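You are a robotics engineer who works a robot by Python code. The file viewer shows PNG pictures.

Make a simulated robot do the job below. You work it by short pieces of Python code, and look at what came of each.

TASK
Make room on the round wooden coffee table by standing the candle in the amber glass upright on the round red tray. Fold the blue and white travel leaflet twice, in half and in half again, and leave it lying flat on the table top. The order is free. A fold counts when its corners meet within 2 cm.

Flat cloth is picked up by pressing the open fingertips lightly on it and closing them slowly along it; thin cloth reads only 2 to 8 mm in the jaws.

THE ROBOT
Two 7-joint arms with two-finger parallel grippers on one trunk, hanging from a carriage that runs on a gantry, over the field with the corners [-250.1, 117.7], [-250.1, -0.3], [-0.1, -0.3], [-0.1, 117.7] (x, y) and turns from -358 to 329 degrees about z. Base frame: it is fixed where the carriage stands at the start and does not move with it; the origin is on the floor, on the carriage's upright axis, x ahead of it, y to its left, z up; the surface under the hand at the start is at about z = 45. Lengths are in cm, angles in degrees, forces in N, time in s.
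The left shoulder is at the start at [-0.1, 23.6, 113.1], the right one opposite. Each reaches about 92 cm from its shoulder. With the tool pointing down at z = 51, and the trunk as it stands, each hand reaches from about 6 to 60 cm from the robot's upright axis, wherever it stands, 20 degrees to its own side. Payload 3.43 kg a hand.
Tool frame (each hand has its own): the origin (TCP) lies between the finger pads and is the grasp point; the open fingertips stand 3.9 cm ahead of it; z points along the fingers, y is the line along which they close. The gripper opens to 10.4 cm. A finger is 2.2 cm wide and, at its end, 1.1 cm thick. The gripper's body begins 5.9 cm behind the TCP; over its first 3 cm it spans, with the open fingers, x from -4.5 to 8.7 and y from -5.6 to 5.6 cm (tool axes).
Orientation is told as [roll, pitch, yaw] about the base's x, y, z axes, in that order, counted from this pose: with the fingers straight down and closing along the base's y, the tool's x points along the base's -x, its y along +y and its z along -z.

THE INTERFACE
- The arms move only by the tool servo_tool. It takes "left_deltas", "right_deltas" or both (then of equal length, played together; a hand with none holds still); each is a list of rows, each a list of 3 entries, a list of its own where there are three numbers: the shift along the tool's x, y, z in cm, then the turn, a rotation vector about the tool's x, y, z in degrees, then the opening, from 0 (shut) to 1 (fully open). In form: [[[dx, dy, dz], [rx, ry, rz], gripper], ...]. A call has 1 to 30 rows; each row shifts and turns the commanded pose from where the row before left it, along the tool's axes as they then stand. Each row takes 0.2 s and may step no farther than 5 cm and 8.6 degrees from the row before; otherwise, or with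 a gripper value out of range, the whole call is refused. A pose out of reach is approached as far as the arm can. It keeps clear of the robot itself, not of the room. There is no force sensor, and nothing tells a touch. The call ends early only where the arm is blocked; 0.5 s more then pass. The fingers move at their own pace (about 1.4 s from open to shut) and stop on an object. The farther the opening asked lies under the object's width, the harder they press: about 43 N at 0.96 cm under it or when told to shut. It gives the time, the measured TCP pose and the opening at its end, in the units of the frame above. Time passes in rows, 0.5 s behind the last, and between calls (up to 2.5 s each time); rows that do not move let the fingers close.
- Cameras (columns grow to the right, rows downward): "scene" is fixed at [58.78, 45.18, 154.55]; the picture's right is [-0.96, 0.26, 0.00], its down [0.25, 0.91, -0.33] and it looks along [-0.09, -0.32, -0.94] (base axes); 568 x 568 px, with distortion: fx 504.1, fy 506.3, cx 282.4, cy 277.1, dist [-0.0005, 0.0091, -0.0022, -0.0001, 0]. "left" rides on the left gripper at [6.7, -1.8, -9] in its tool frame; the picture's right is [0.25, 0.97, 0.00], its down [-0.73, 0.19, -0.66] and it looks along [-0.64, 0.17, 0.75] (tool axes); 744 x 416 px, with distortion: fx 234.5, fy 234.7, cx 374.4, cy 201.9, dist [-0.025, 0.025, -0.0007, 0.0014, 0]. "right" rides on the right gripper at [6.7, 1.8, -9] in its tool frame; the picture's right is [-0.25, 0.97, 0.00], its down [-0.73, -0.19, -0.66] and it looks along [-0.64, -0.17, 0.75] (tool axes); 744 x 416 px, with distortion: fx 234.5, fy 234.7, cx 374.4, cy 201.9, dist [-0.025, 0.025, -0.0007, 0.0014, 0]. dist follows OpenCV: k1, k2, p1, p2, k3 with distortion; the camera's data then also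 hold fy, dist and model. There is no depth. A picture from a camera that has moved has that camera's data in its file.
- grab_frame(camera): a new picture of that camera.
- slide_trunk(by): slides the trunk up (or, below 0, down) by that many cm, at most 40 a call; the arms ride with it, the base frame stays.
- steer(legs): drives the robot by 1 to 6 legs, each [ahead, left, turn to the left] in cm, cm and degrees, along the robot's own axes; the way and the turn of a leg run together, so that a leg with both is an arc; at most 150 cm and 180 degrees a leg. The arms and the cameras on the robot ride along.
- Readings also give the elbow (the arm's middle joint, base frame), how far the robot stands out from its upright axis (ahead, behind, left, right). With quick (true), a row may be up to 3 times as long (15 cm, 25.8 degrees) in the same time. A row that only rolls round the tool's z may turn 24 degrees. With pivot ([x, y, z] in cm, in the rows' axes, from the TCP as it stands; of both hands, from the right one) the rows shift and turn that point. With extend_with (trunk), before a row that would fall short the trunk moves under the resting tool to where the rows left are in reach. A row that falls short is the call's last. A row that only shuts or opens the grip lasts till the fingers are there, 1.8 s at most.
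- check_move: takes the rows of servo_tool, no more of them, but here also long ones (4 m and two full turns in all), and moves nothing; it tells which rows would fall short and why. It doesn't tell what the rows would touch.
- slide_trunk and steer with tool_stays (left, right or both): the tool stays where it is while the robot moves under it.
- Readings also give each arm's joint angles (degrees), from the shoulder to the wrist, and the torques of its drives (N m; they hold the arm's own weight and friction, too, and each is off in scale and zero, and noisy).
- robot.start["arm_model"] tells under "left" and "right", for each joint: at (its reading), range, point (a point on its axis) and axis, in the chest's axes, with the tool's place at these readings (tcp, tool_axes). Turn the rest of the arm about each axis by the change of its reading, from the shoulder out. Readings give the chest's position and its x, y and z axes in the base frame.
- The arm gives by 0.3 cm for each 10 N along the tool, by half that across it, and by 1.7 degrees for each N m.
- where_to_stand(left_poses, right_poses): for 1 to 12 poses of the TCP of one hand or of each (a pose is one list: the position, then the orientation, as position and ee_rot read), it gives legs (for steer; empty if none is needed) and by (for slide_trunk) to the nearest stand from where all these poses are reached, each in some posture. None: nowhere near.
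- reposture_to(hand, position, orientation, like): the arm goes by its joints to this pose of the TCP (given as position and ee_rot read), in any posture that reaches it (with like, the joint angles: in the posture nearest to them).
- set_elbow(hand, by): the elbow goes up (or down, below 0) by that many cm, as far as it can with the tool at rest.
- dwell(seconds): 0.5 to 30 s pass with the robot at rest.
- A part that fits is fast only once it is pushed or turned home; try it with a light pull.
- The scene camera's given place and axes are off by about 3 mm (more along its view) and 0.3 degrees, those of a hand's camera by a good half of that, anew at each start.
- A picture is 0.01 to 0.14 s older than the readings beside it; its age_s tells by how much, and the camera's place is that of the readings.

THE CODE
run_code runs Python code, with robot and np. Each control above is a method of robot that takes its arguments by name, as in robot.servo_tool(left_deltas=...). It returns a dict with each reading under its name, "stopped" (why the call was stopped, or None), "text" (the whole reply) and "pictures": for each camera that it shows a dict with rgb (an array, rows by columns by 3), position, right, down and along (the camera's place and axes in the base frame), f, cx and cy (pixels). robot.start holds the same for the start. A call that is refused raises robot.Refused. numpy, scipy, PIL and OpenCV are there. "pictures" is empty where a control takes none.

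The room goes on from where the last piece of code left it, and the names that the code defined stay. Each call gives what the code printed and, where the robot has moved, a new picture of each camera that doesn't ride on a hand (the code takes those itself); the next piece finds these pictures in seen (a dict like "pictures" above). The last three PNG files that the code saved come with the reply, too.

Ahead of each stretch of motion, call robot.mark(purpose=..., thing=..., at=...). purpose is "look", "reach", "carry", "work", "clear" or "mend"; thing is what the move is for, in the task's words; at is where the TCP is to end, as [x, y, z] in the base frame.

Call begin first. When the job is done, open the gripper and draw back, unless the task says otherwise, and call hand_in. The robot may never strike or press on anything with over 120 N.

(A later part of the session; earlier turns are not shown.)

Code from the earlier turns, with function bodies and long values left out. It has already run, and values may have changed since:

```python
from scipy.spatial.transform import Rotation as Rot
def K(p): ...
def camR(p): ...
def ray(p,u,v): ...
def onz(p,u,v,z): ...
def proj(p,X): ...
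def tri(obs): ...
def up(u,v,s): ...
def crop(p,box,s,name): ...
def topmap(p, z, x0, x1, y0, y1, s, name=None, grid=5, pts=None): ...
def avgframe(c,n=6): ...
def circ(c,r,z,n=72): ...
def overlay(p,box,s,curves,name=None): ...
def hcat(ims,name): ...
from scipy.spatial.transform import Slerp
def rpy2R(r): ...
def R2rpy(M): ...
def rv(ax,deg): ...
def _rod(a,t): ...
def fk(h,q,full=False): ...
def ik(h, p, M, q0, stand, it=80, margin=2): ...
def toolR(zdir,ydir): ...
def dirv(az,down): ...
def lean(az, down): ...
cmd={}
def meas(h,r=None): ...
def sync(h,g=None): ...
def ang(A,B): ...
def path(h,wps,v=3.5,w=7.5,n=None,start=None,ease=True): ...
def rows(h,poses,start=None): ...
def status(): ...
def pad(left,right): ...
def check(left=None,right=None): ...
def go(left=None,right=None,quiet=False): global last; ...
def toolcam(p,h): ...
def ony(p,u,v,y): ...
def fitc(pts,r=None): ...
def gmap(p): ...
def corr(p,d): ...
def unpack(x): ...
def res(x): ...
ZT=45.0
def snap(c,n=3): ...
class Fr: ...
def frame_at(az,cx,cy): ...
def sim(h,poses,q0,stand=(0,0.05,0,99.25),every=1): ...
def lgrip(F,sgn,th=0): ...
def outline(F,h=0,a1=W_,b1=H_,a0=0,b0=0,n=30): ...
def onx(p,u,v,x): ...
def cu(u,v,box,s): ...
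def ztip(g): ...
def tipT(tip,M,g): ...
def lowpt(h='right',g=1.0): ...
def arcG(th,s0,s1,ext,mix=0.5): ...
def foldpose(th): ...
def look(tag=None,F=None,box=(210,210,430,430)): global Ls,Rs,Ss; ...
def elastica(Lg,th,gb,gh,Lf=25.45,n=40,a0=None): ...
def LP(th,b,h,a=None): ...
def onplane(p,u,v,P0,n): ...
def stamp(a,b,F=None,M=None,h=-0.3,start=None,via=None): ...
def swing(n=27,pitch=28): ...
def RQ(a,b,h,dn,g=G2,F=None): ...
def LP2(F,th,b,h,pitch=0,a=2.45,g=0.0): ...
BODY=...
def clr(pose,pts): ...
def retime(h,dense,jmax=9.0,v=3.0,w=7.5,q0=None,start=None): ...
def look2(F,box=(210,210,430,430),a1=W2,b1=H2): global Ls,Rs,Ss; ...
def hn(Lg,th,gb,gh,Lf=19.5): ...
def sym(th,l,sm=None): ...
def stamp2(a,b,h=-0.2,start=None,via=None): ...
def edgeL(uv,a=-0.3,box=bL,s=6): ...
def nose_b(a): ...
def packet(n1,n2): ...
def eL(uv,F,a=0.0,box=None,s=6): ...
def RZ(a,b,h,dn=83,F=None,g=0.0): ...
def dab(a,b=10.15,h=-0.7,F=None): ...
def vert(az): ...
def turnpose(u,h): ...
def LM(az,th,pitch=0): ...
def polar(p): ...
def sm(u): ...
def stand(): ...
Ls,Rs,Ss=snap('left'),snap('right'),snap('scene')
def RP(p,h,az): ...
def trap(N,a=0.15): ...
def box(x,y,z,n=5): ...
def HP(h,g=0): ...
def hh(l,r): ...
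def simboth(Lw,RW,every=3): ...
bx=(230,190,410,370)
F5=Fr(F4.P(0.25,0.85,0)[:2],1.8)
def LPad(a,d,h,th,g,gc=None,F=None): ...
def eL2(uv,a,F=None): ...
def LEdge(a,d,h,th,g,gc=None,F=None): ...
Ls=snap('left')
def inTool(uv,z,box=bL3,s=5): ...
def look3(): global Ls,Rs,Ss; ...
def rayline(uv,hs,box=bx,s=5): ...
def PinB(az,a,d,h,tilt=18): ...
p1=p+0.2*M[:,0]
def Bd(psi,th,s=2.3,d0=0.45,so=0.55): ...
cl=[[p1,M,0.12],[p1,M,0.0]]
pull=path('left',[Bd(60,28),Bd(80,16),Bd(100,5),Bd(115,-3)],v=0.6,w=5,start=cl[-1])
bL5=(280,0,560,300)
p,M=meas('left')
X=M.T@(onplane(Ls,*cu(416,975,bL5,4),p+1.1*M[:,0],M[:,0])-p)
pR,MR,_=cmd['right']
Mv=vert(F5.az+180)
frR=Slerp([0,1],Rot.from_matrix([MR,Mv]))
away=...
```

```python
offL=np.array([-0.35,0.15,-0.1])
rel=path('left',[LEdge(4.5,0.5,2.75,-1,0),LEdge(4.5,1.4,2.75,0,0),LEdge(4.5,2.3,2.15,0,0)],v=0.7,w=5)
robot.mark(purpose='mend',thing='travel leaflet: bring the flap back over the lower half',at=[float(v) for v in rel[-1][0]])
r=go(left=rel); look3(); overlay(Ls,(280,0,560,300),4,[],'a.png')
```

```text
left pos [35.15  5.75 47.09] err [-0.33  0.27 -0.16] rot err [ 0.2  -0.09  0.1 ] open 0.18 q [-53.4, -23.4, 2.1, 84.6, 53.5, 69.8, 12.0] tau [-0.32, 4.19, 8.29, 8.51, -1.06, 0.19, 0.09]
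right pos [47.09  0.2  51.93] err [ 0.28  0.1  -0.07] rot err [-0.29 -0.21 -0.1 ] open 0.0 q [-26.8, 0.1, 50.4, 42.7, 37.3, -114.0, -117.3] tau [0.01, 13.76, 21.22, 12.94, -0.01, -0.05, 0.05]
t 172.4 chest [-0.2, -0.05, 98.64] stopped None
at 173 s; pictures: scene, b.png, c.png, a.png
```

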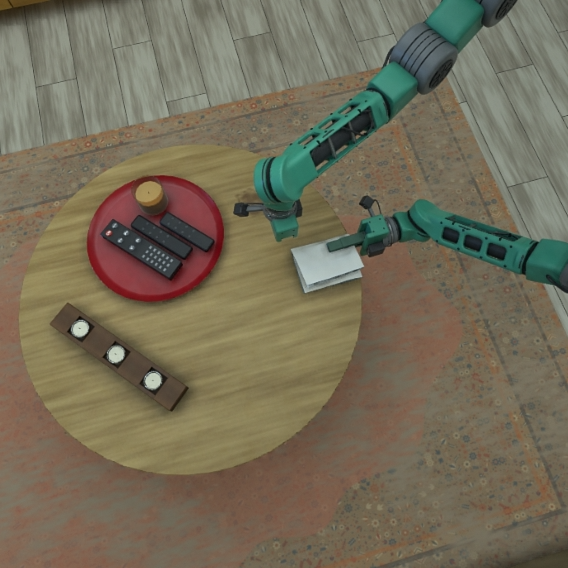

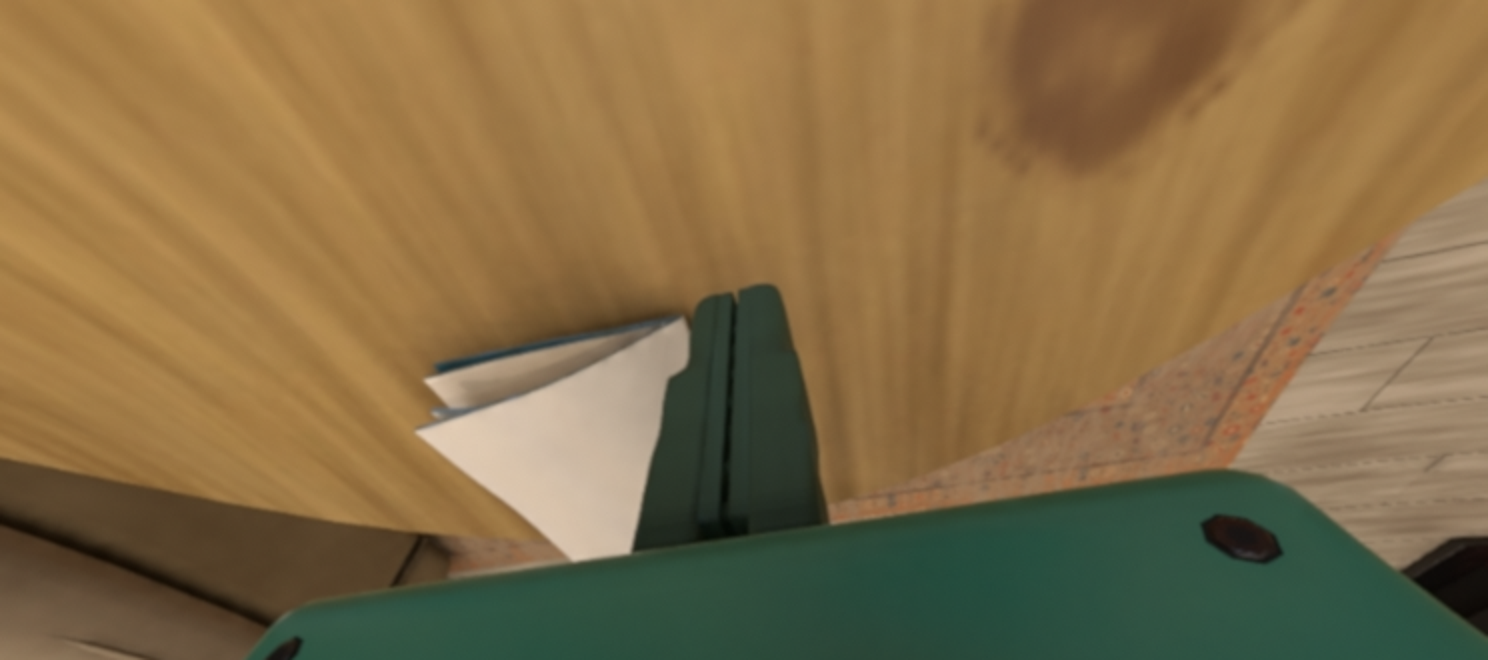

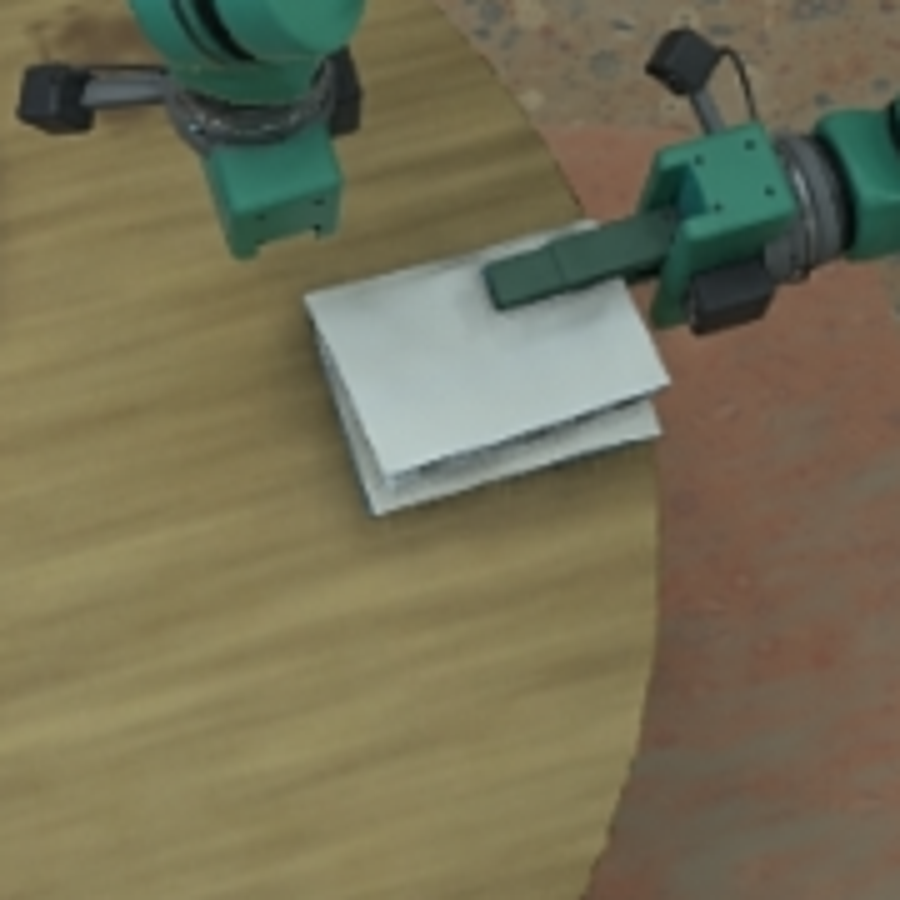

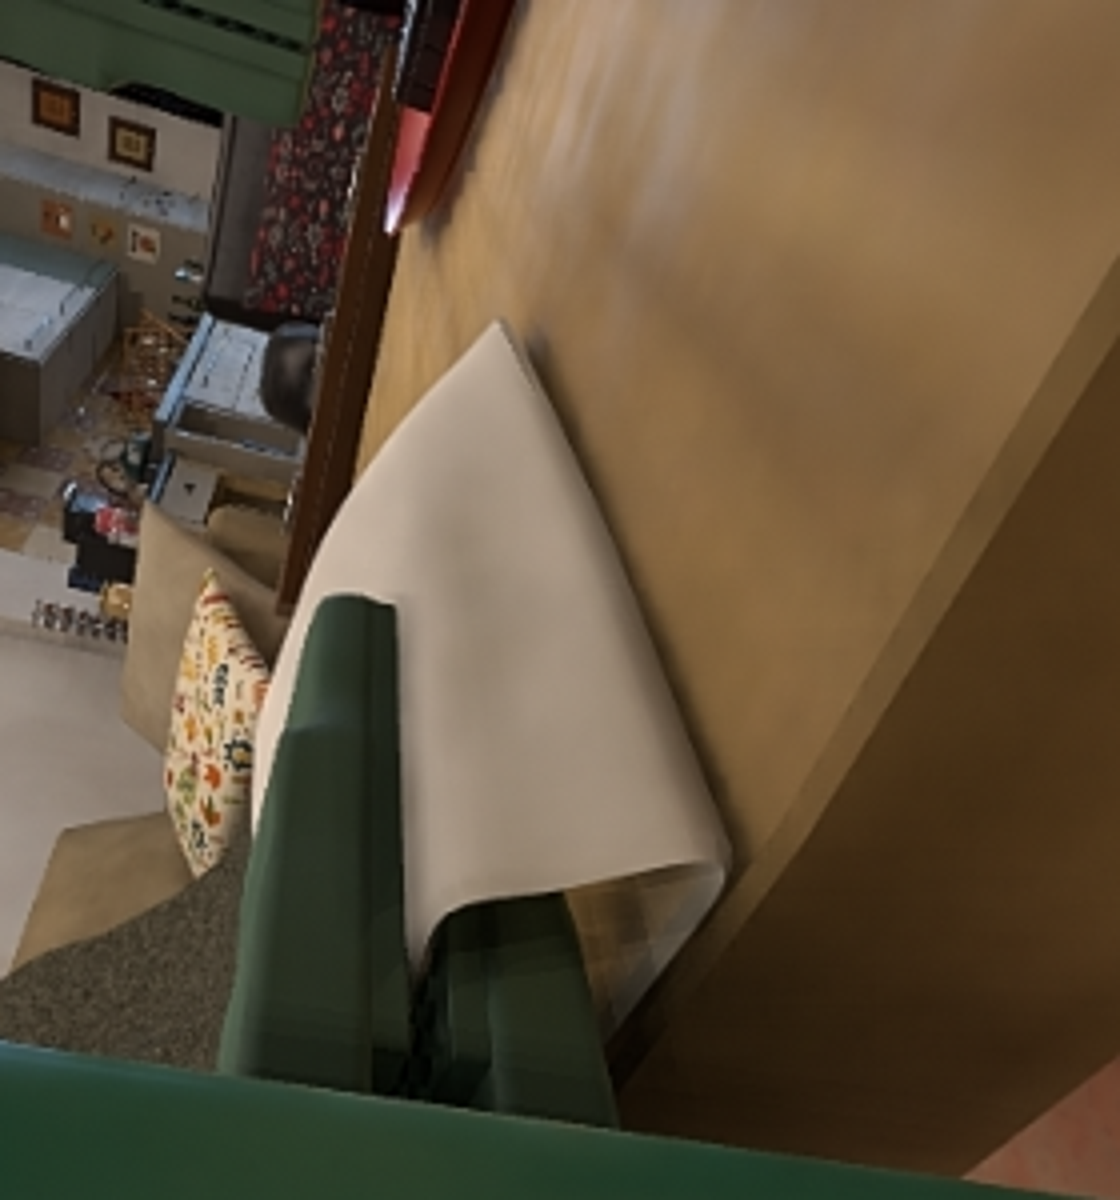

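```python
p,M=meas('left')
P_=[inTool(uv,-4.1,bL5,4) for uv in [(416,975),(455,910),(565,888),(690,863),(728,872),(640,1000)]]
for a,b in zip(P_[:-1],P_[1:]): print(b,F5.loc(p+M@b),'dir',np.degrees(np.arctan2(b[1]-a[1],b[0]-a[0])).round(),'len',np.linalg.norm(b-a).round(2))
X,e=tri([(Ss,*cu(305,298,bx,5)),(Ls,*cu(499,320,bL5,4)),(Rs,*up(684,317,2))]); print('apex far',F5.loc(X),e); Xaf=X
for nm,a,b in [('flap outer corner',(386,476),(416,431)),('flap inner corner',(390,488),(431,412)),('bottom inner leaf corner',(377,515),(424,379))]:
    X,e=tri([(Ss,*cu(*a,bx,5)),(Rs,*up(*b,2))]); print(nm,F5.loc(X),e)
print('bottom spine corner',F5.loc(onz(Ss,*cu(661,433,bx,5),ZT+.2)),'flap spine corner',F5.loc(onz(Ss,*cu(671,381,bx,5),ZT+2.1)))
```

```text
[ 1.54  0.27 -4.1 ] [0.42 1.97 1.81] dir 5.0 len 0.87
[ 2.    1.03 -4.1 ] [0.43 1.51 1.04] dir 59.0 len 0.89
[ 2.5   1.86 -4.1 ] [0.43 1.01 0.21] dir 59.0 len 0.97
[ 2.49  2.2  -4.1 ] [ 0.43  1.03 -0.12] dir 92.0 len 0.33
[ 0.84  2.22 -4.1 ] [ 0.43  2.68 -0.14] dir 179.0 len 1.65
apex far [14.62  0.55  0.41] [0.07, 0.13, 0.16]
flap outer corner [14.2  10.9   3.38] [0.12, 0.12]
flap inner corner [14.04 11.12  2.1 ] [0.14, 0.14]
bottom inner leaf corner [14.79 11.73  0.67] [0.13, 0.13]
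bottom spine corner [ 0.9  11.72  0.2 ] flap spine corner [ 0.1  10.05  2.1 ]
at 173 s; pictures: none, as the robot has not moved
```

```python
F6=Fr(F5.P(0.5,0.95,0)[:2],F5.az-1.7); offR=np.array([0.25,0.05,-0.07])
def Dn(F,a,d,h):
    M=vert(F.az+180); return [F.P(a,d,h)-2.05*M[:,2]-offR,M,0.0]
pin=path('right',[Dn(F6,13.0,-0.3,2.6),Dn(F6,12.7,0.1,1.2)],v=2.0)+[Dn(F6,12.7,0.15,0.3),Dn(F6,12.7,0.15,-0.3)]
p,M,g=cmd['left']; pL=p+np.array([0,0,0.6])
Lopen=[[p,M,0.14],[p+[0,0,0.3],M,0.14],[pL,M,0.14]]
us=trap(9,.25); Lout=[[pL-F5.e1*5.5*u+np.array([0,0,0.6])*sm((u-.6)/.4),M,0.14] for u in us]; drag=[Dn(F6,12.7+4.5*u,0.15,-0.3) for u in us]
print([hh(cmd['left'],x) for x in pin])
robot.mark(purpose='mend',thing='travel leaflet: pin the far end of the fold',at=[float(v) for v in pin[-1][0]])
r=go(right=pin,quiet=True)
robot.mark(purpose='carry',thing='travel leaflet: slide it off the left fingers, wholly onto the table',at=[float(v) for v in drag[-1][0]])
r=go(left=Lopen+Lout,right=[pin[-1]]*3+drag); look3(); overlay(Ls,(280,0,560,300),4,[],'a.png')
```

```text
[7.8, 6.5, 5.6, 5.1, 5.0, 4.9, 4.4]
left pos [29.59  5.56 48.36] err [-0.4   0.25 -0.09] rot err [0.2  0.01 0.2 ] open 1.51 q [-66.1, -29.1, 3.2, 89.9, 56.0, 83.4, 3.7] tau [-0.4, 2.79, 7.66, 8.46, -1.23, 0.18, -0.01]
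right pos [48.5   3.39 47.14] err [0.34 0.2  0.32] rot err [ 0.3  0.1 -0.1] open 0.0 q [-28.8, 11.8, 39.3, 34.0, 32.2, -102.6, -119.3] tau [0.79, 12.18, 16.77, 9.61, -0.57, 0.08, 0.06]
t 177.9 chest [-0.19, -0.05, 98.64] stopped None
at 178 s; pictures: scene, b.png, c.png, a.png
```

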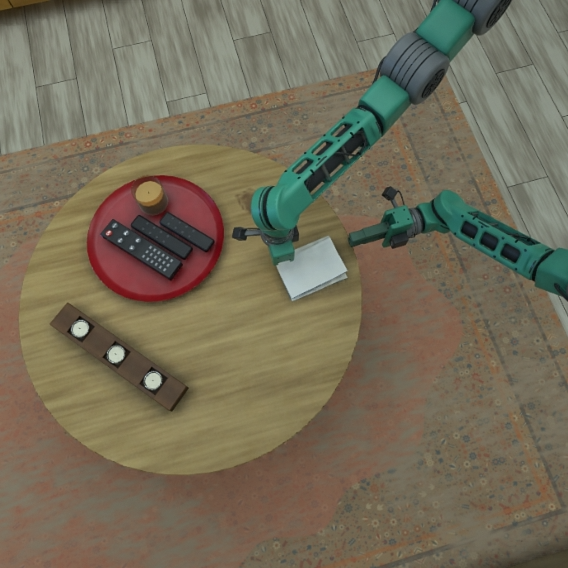

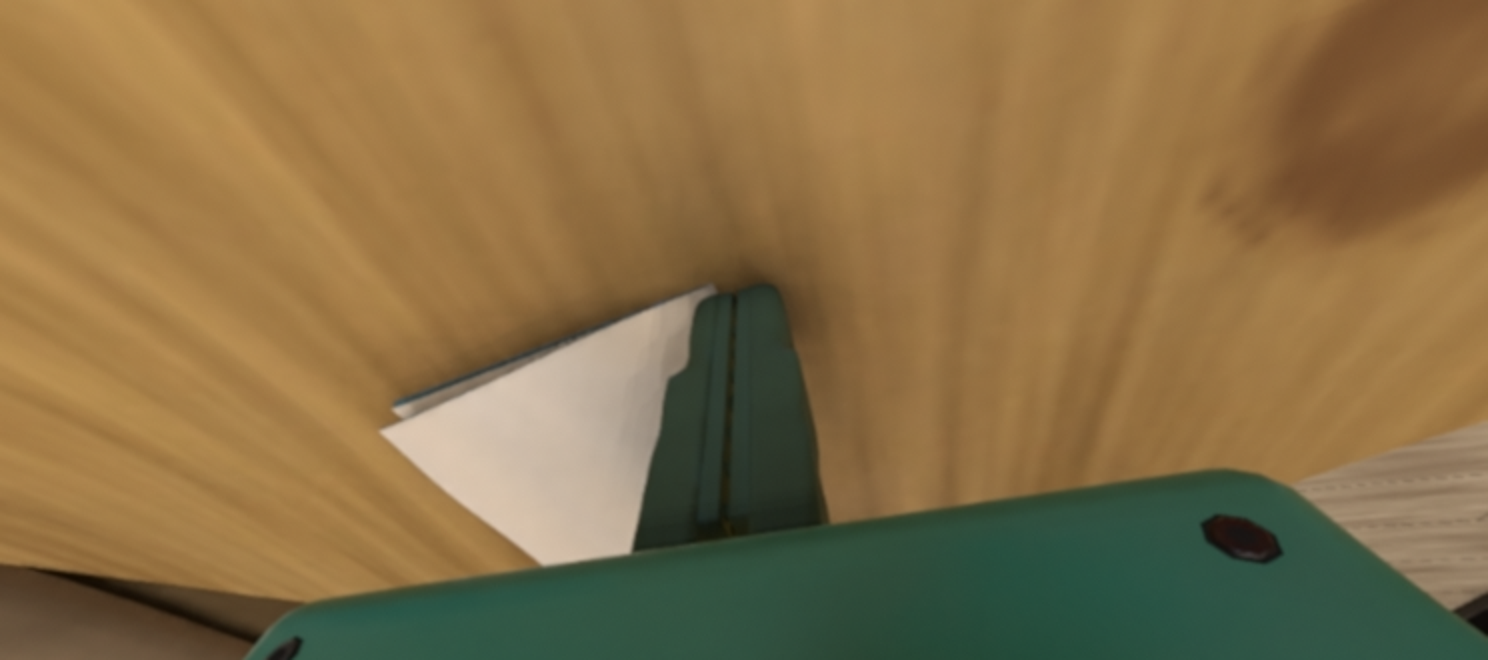

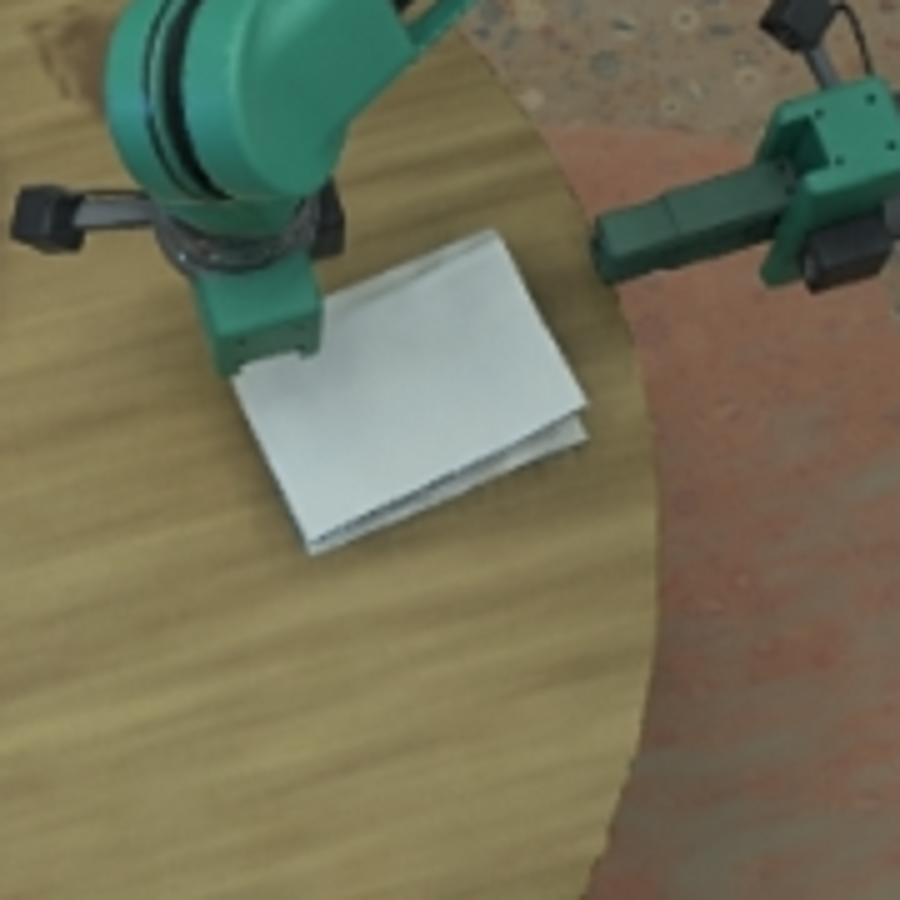

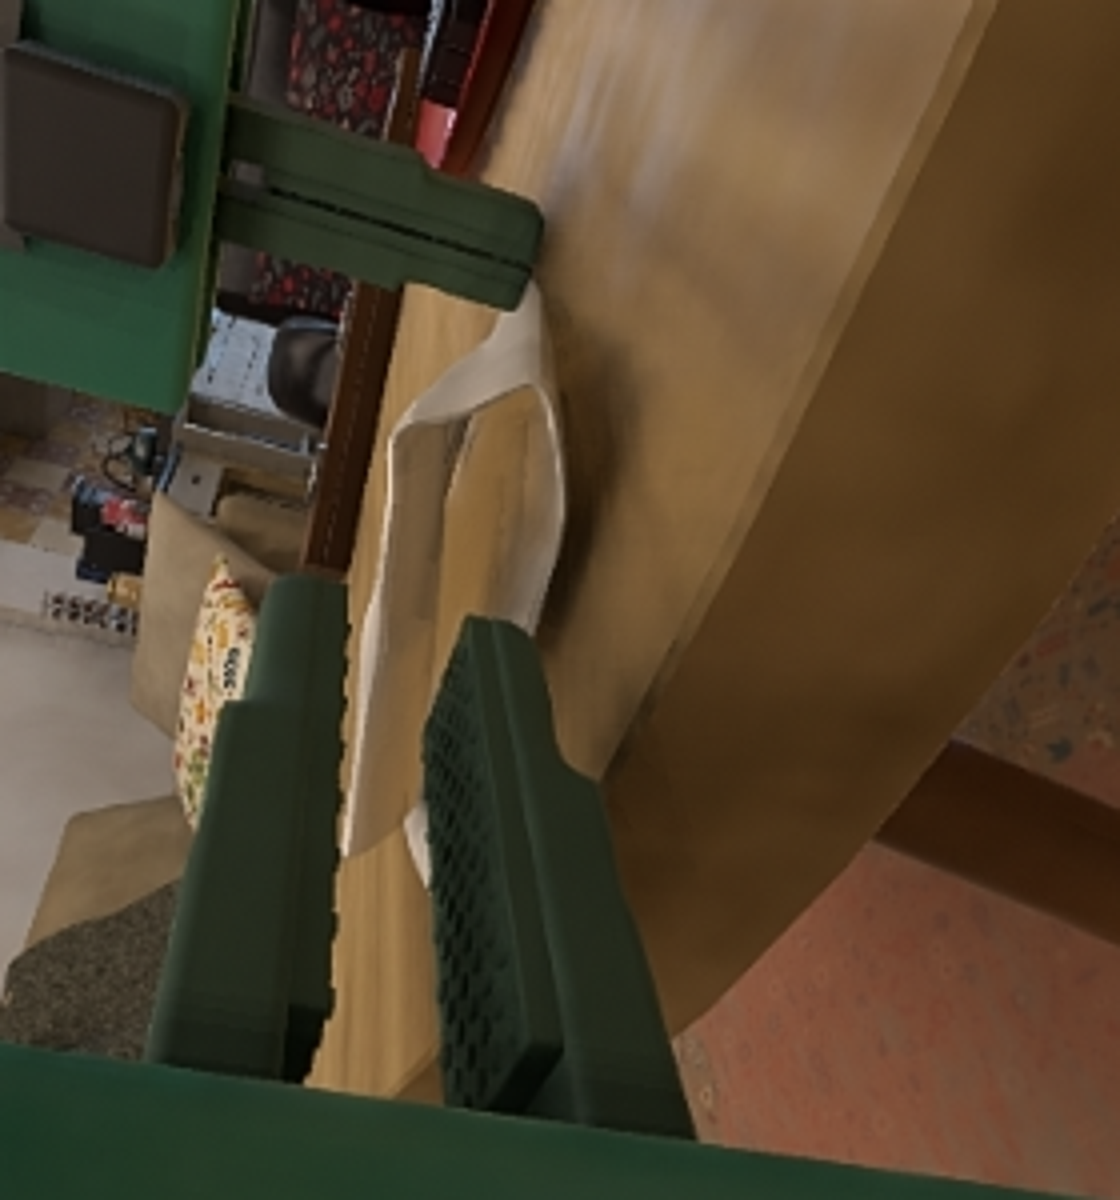

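```python
X1,e=tri([(Ss,*cu(588,404,bx,5)),(Ls,*cu(345,856,bL5,4))]); print('flap spine corner',F5.loc(X1),e)
Xb=onz(Ss,*cu(589,438,bx,5),ZT+.15); print('bottom spine corner',F5.loc(Xb))
X2,e=tri([(Ss,*cu(493,231,bx,5)),(Ls,*cu(530,385,bL5,4))]); print('apex spine',F5.loc(X2),e)
Xf=onz(Rs,*up(713,285,2),ZT+.25); print('apex far',F5.loc(Xf))
for nm,a,b in [('flap outer corner',(309,543),(380,431)),('bottom corner',(312,556),(392,409))]:
    X,e=tri([(Ss,*cu(*a,bx,5)),(Rs,*up(*b,2))]); print(nm,F5.loc(X),e)
d=Xf-X2; F7=Fr(X2[:2],np.degrees(np.arctan2(d[1],d[0]))); print(F7.az,F7.loc(X1),F7.loc(Xb),F7.loc(Xf),'tip',F7.loc(meas('right')[0]))
for uv in [(530,385),(460,415),(392,435),(388,530),(372,610),(345,856),(552,420),(565,500),(540,620)]:
    print(uv,eL(uv,F7,0.0,bL5,4))
```

```text
flap spine corner [ 4.08 10.12  2.4 ] [0.09, 0.09]
bottom spine corner [ 4.13 10.95  0.15]
apex spine [5.32 0.55 1.69] [0.07, 0.07]
apex far [19.4   1.27  0.25]
flap outer corner [18.12 12.2   1.23] [0.06, 0.06]
bottom corner [18.09 12.53  0.15] [0.09, 0.09]
4.756945604208429 [-0.74  9.63  2.4 ] [-0.65 10.45  0.15] [14.1   0.    0.25] tip [12.47 -0.45  2.14]
(530, 385) [-0.    0.07  1.66]
(460, 415) [-0.    0.78  2.6 ]
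(392, 435) [0.   1.35 3.58]
(388, 530) [0.   2.91 3.23]
(372, 610) [-0.    4.45  3.13]
(345, 856) [-0.   10.38  2.25]
(552, 420) [-0.    0.49  1.13]
(565, 500) [0.   1.66 0.45]
(540, 620) [-0.    3.89  0.07]
at 178 s; pictures: none, as the robot has not moved
```

```python
offR=np.array([0.25,0.08,-0.07])
pR,MR,_=cmd['right']
lift=[[pR+[0,0,h],MR,0.0] for h in(0.5,1.3,2.2)]+path('right',[Dn(F7,10.0,-0.8,2.9),Dn(F7,8.3,-0.8,3.0)],v=2.0,start=[pR+[0,0,2.2],MR,0.0],ease=False)
robot.mark(purpose='reach',thing='travel leaflet: second fold, to press it again',at=[float(v) for v in lift[-1][0]])
r=go(right=lift); look3(); overlay(Ls,(280,0,560,300),4,[],'a.png')
```

```text
left pos [29.63  5.56 48.37] err [-0.36  0.25 -0.08] rot err [0.2  0.01 0.2 ] open 1.51 q [-66.0, -29.2, 3.2, 89.9, 56.0, 83.3, 3.7] tau [-0.39, 2.26, 7.56, 8.86, -1.18, 0.16, -0.01]
right pos [44.35  2.93 50.09] err [ 0.22  0.31 -0.03] rot err [ 0.12 -0.29 -0.26] open 0.0 q [-30.7, -2.4, 50.1, 43.7, 36.1, -111.1, -117.6] tau [0.4, 13.33, 20.13, 12.39, 0.1, -0.1, 0.06]
t 179.7 chest [-0.16, -0.06, 98.64] stopped None
at 180 s; pictures: scene, b.png, c.png, a.png
```

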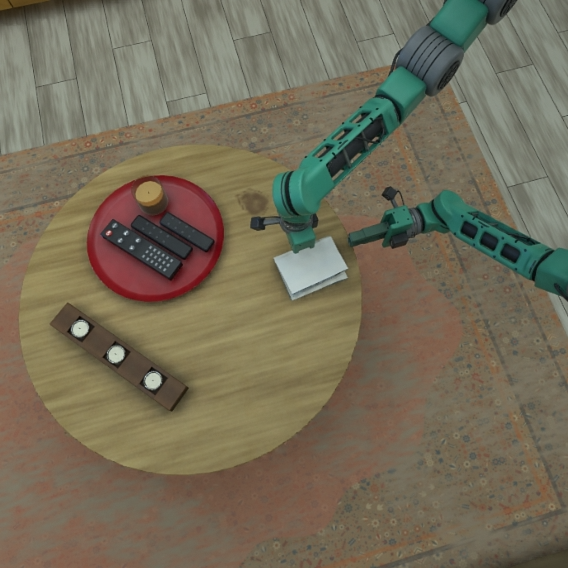

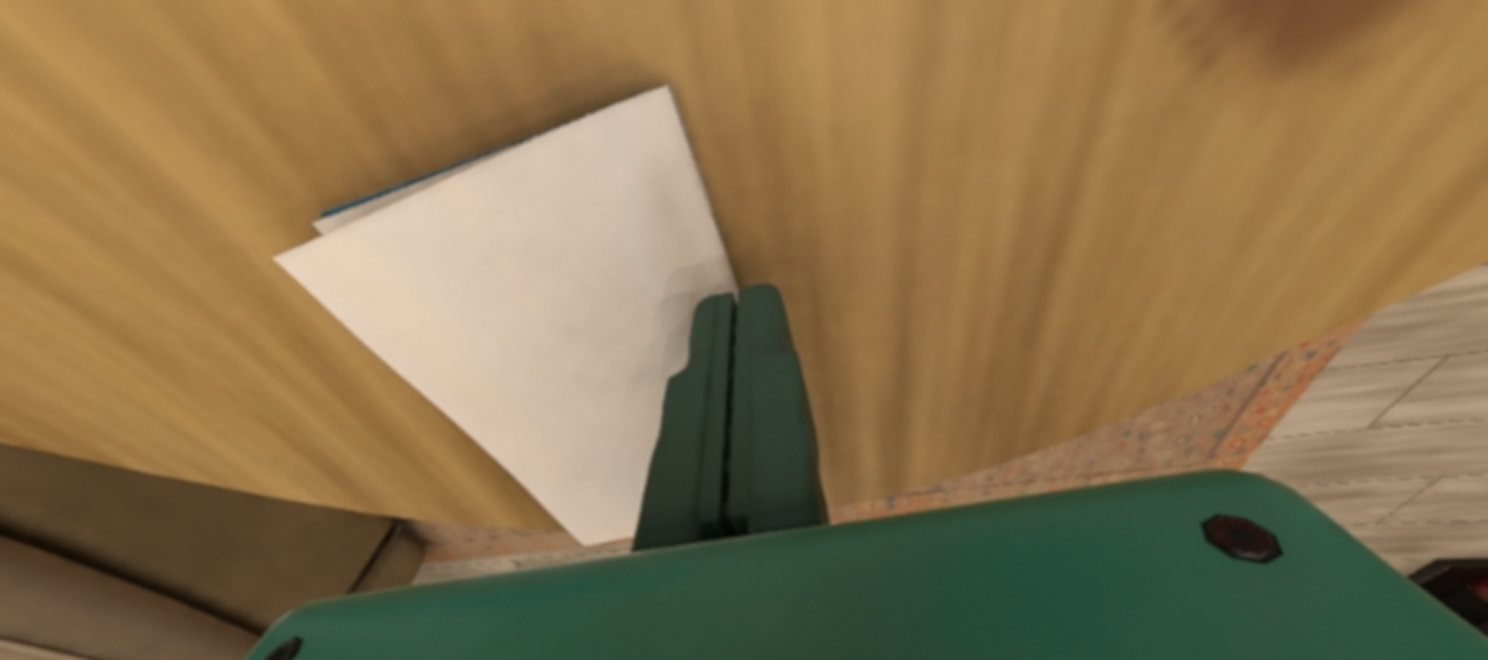

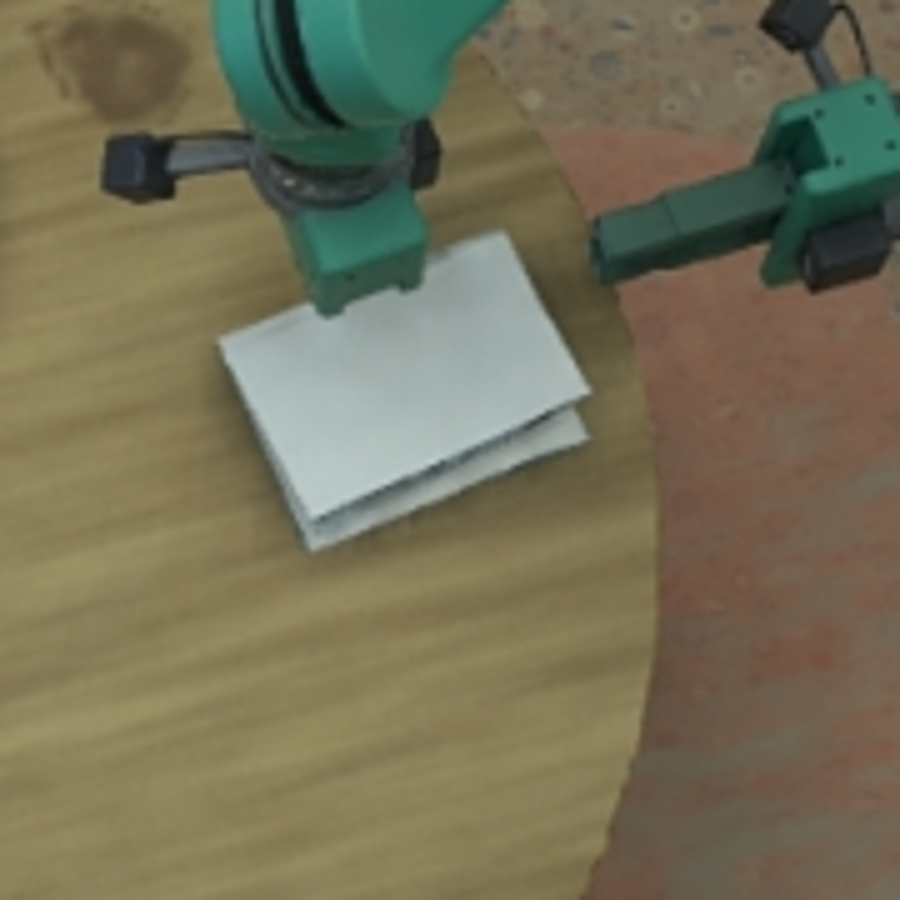

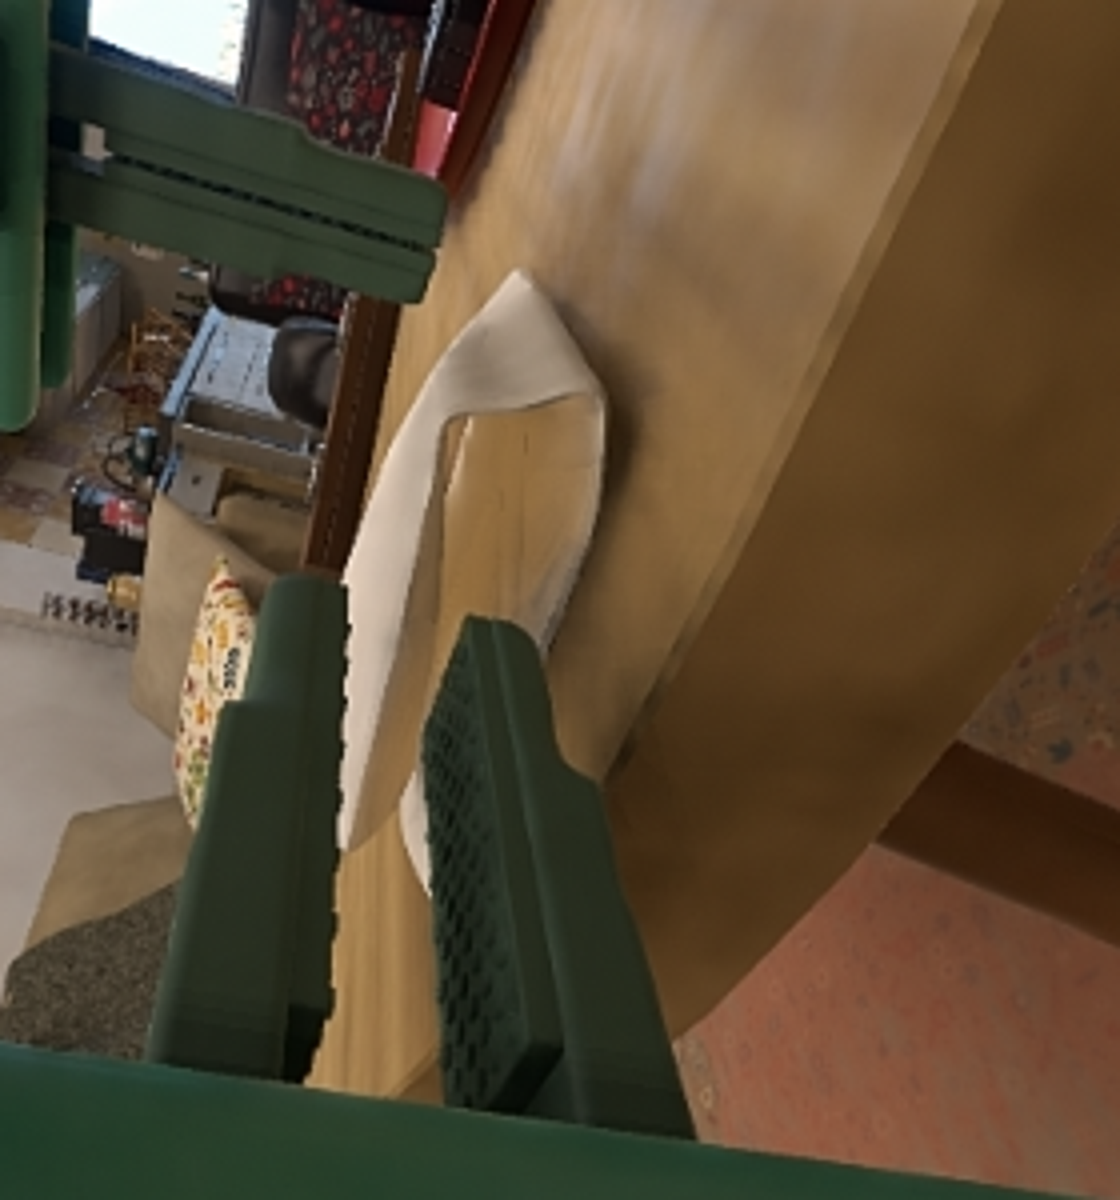

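```python
Xf,e=tri([(Ss,*cu(219,342,bx,5)),(Ls,*cu(520,269,bL5,4)),(Rs,*up(668,86,2))]); print('apex far',F7.loc(Xf),e)
X1,e=tri([(Ss,*cu(591,392,bx,5)),(Ls,*cu(345,850,bL5,4)),(Rs,*up(585,546,2))]); print('flap spine corner',F7.loc(X1),e)
for nm,a,b in [('flap outer corner',(312,521),(273,258)),('bottom corner',(311,552),(313,223))]:
    X,e=tri([(Ss,*cu(*a,bx,5)),(Rs,*up(*b,2))]); print(nm,F7.loc(X),e)
print('bottom spine corner',F7.loc(onz(Ss,*cu(590,437,bx,5),ZT+.15)))
for a_ in(-0.5,0):
    print(a_,[eL(uv,F7,a_,bL5,4) for uv in [(603,395),(520,408),(445,420),(415,580),(345,850),(602,480),(575,580)]])
for h in(0.5,2.4): print(F7.loc(onz(Ss,*cu(503,230,bx,5),ZT+h)))
print(F7.loc(meas('right')[0]))
```

```text
apex far [13.76 -0.01 -0.07] [0.08, 0.07, 0.12]
flap spine corner [-0.98  9.22  2.5 ] [0.12, 0.08, 0.09]
flap outer corner [13.1  10.43  2.6 ] [0.09, 0.09]
bottom corner [13.33 11.11  0.2 ] [0.06, 0.06]
bottom spine corner [-0.71 10.42  0.15]
-0.5 [array([-0.5 , -0.19,  0.66]), array([-0.5 ,  0.31,  1.83]), array([-0.5 ,  0.76,  2.91]), array([-0.5 ,  3.45,  2.63]), array([-0.5 ,  9.74,  2.4 ]), array([-0.5 ,  1.03,  0.16]), array([-0.5 ,  2.77, -0.06])]
0 [array([-0.  , -0.09,  0.51]), array([-0.  ,  0.42,  1.72]), array([0.  , 0.89, 2.83]), array([0.  , 3.66, 2.55]), array([ 0.  , 10.17,  2.31]), array([-0.  ,  1.17, -0.  ]), array([-0.  ,  2.96, -0.23])]
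[-0.74 -0.4   0.5 ]
[-0.27  0.31  2.4 ]
[ 8.29 -0.57  5.09]
at 180 s; pictures: none, as the robot has not moved
```

```python
offR=np.array([0.22,0.22,-0.05])
def dab2(F,a,d0=0.0,hp=-0.5):
    return [Dn(F,a,d0+d,h) for d,h in[(-0.7,2.0),(-0.6,1.1),(-0.3,0.35),(-0.15,-0.15),(-0.15,hp),(-0.15,hp),(-0.2,0.3),(-0.5,1.1),(-0.9,2.0)]]
seq=dab2(F7,8.6,-0.05)+[Dn(F7,7.6,-0.95,2.3)]+dab2(F7,6.55,-0.1)
robot.mark(purpose='work',thing='travel leaflet: press the second fold',at=[float(v) for v in seq[-5][0]])
r=go(right=seq); look3(); overlay(Ls,(280,0,560,300),4,[],'a.png')
```

```text
left pos [29.6   5.55 48.37] err [-0.39  0.24 -0.08] rot err [0.2  0.01 0.2 ] open 1.51 q [-66.0, -29.2, 3.2, 89.9, 56.0, 83.3, 3.7] tau [-0.79, 2.65, 7.66, 8.49, -1.18, 0.24, 0.01]
right pos [42.6   2.23 49.12] err [0.17 0.1  0.02] rot err [ 0.12 -0.19  0.14] open 0.0 q [-31.0, -6.9, 51.4, 46.6, 35.9, -110.7, -118.0] tau [0.17, 12.29, 20.56, 12.46, 0.1, -0.11, 0.09]
t 183.9 chest [-0.18, -0.07, 98.64] stopped None
at 184 s; pictures: scene, b.png, c.png, a.png
```

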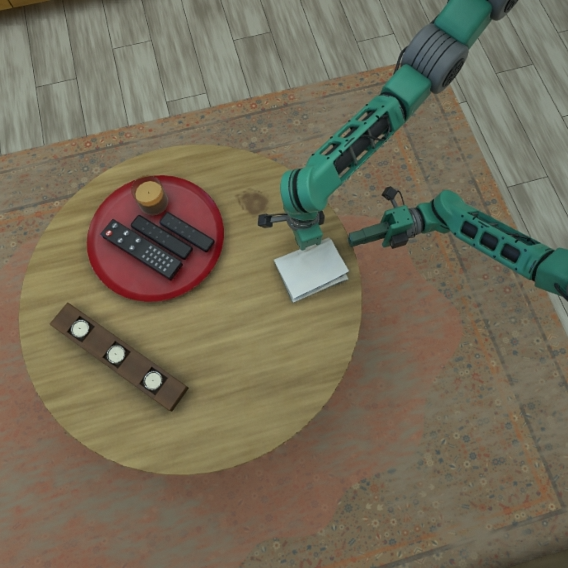

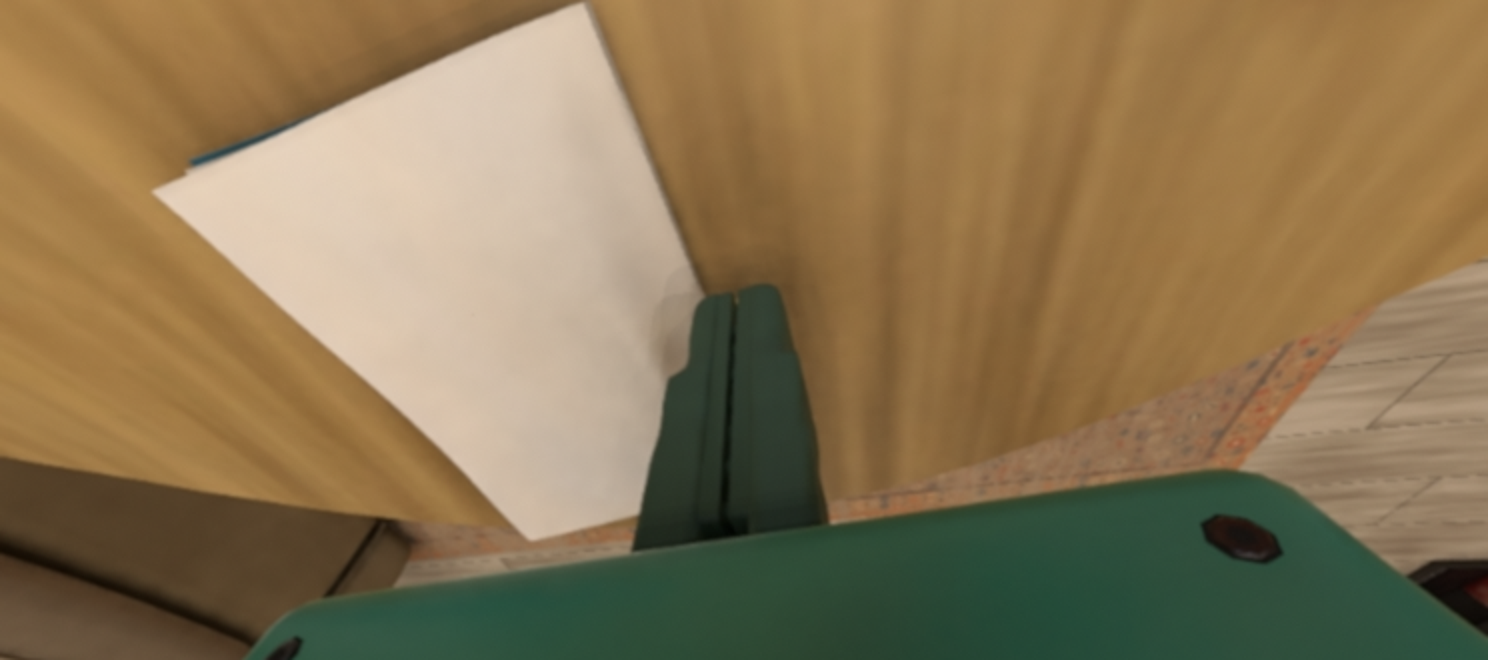

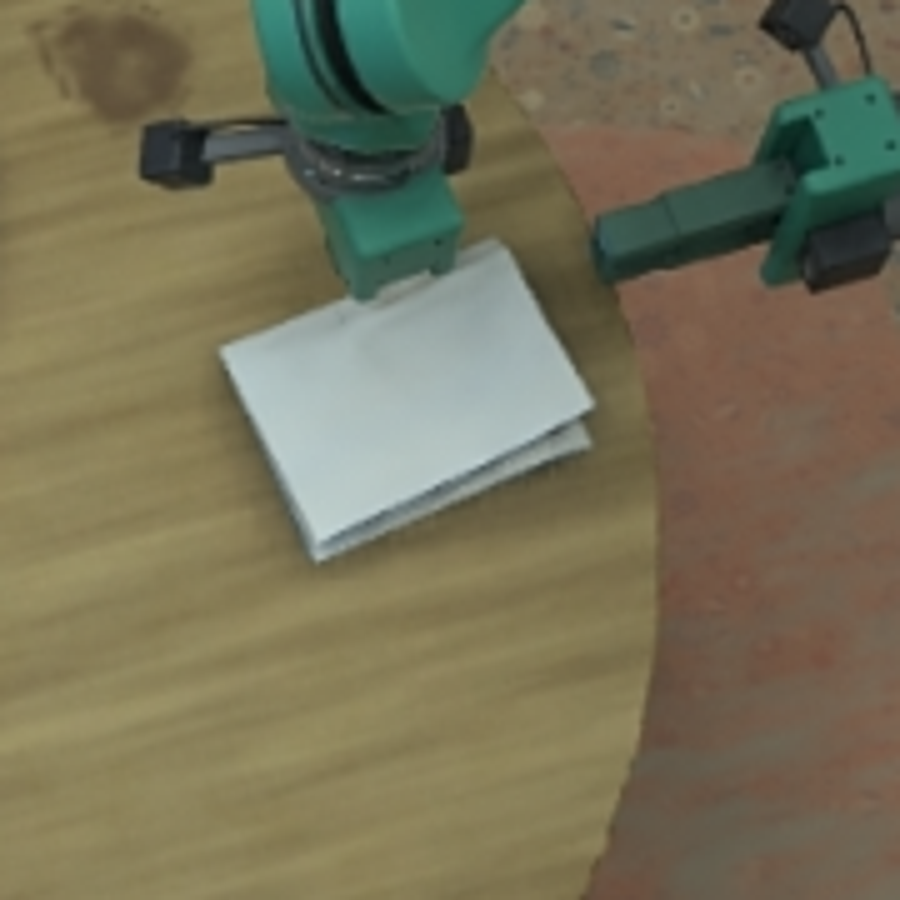

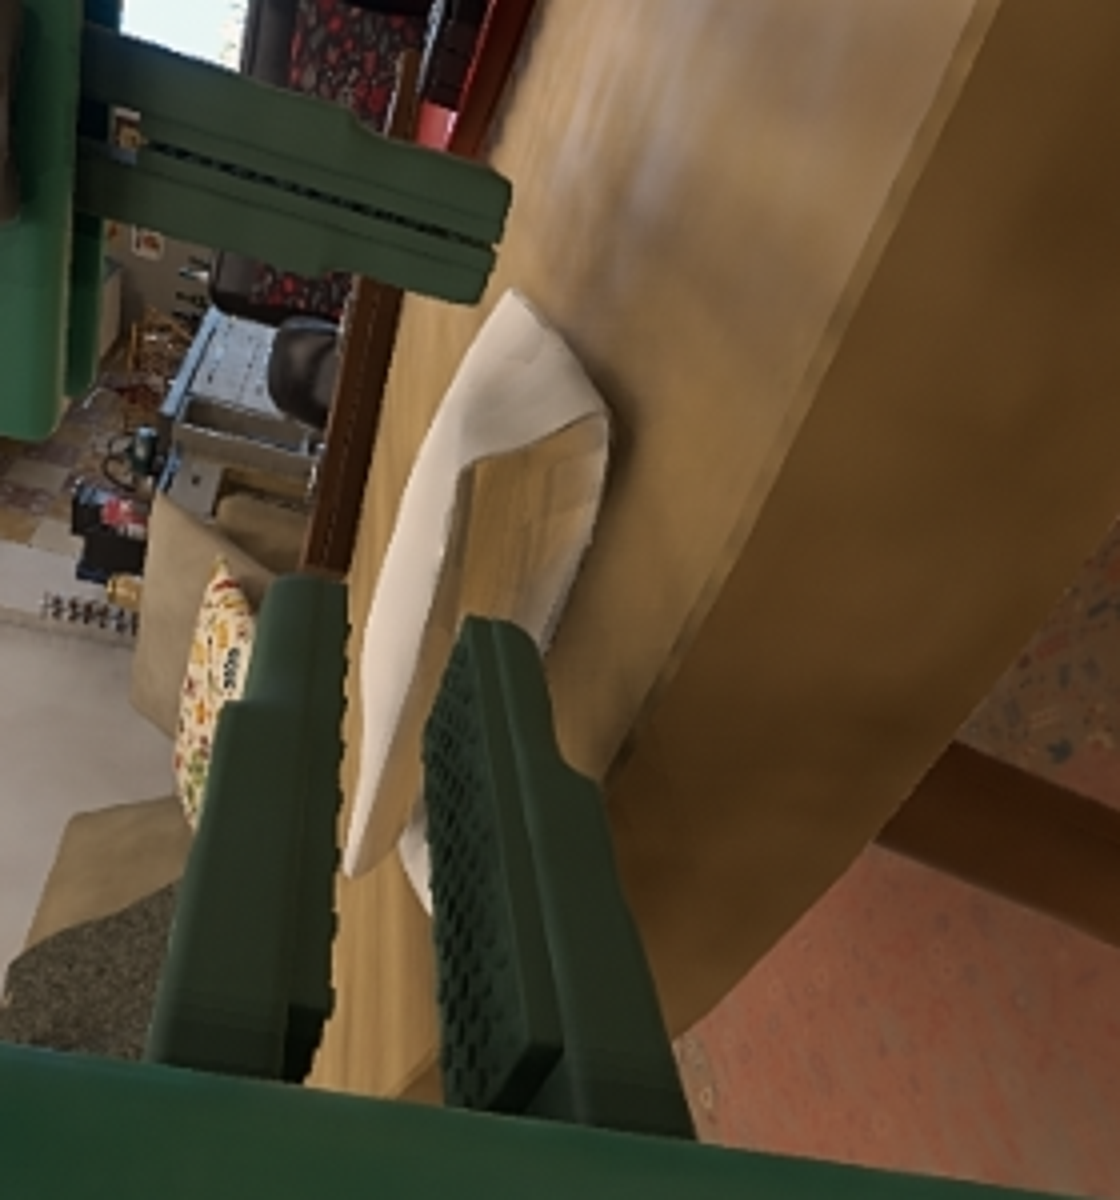

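```python
Xf,e=tri([(Ss,*cu(220,350,bx,5)),(Ls,*cu(512,288,bL5,4)),(Rs,*up(586,2,2))]); print('apex far',F7.loc(Xf),e)
print('apex spine',eL((608,413),F7,-0.7,bL5,4),F7.loc(onz(Ss,*cu(495,239,bx,5),ZT+.5)),'ridge',eL((465,463),F7,-0.7,bL5,4))
X1,e=tri([(Ss,*cu(596,405,bx,5)),(Ls,*cu(350,877,bL5,4)),(Rs,*up(531,541,2))]); print('flap spine corner',F7.loc(X1),e)
X,e=tri([(Ss,*cu(317,545,bx,5)),(Rs,*up(152,190,2))]); print('flap outer',F7.loc(X),e)
print('apex line in R',F7.loc(onz(Rs,*up(650,160,2),ZT+.2)),F7.loc(onz(Rs,*up(703,290,2),ZT+.2)))
```

```text
apex far [13.87  0.46 -0.01] [0.09, 0.1, 0.13]
apex spine [-0.7   0.    0.53] [-0.21 -0.11  0.5 ] ridge [-0.7   1.27  2.43]
flap spine corner [-0.99  9.88  2.23] [0.2, 0.13, 0.17]
flap outer [13.11 11.21  1.4 ] [0.07, 0.07]
apex line in R [10.87  0.18  0.2 ] [7.17 0.01 0.2 ]
at 184 s; pictures: none, as the robot has not moved
```

```python
offR=np.array([0.2,0.15,-0.03])
seq=[Dn(F7,5.5,-0.9,2.2)]+dab2(F7,4.5,0.05)+[Dn(F7,3.5,-0.9,2.2)]+dab2(F7,2.45,0.05)
robot.mark(purpose='work',thing='travel leaflet: press the second fold',at=[float(v) for v in seq[-5][0]])
print(min(hh(cmd['left'],x) for x in seq+dab2(F7,0.4,0.05)))
r=go(right=seq); look3(); overlay(Ls,(280,0,560,300),4,[],'a.png')
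```

```text
2.0
left pos [29.62  5.55 48.37] err [-0.37  0.24 -0.08] rot err [0.2  0.01 0.2 ] open 1.51 q [-66.0, -29.2, 3.2, 89.9, 56.0, 83.3, 3.7] tau [-0.36, 2.67, 7.66, 8.52, -1.18, 0.25, 0.06]
right pos [38.49  2.09 49.  ] err [ 0.14  0.08 -0.08] rot err [ 0.12 -0.19  0.14] open 0.0 q [-33.6, -16.6, 55.6, 53.1, 36.8, -112.3, -114.6] tau [0.11, 10.92, 20.03, 12.05, 0.07, -0.18, 0.11]
t 188.2 chest [-0.17, -0.07, 98.64] stopped None
at 188 s; pictures: scene, b.png, c.png, a.png
```

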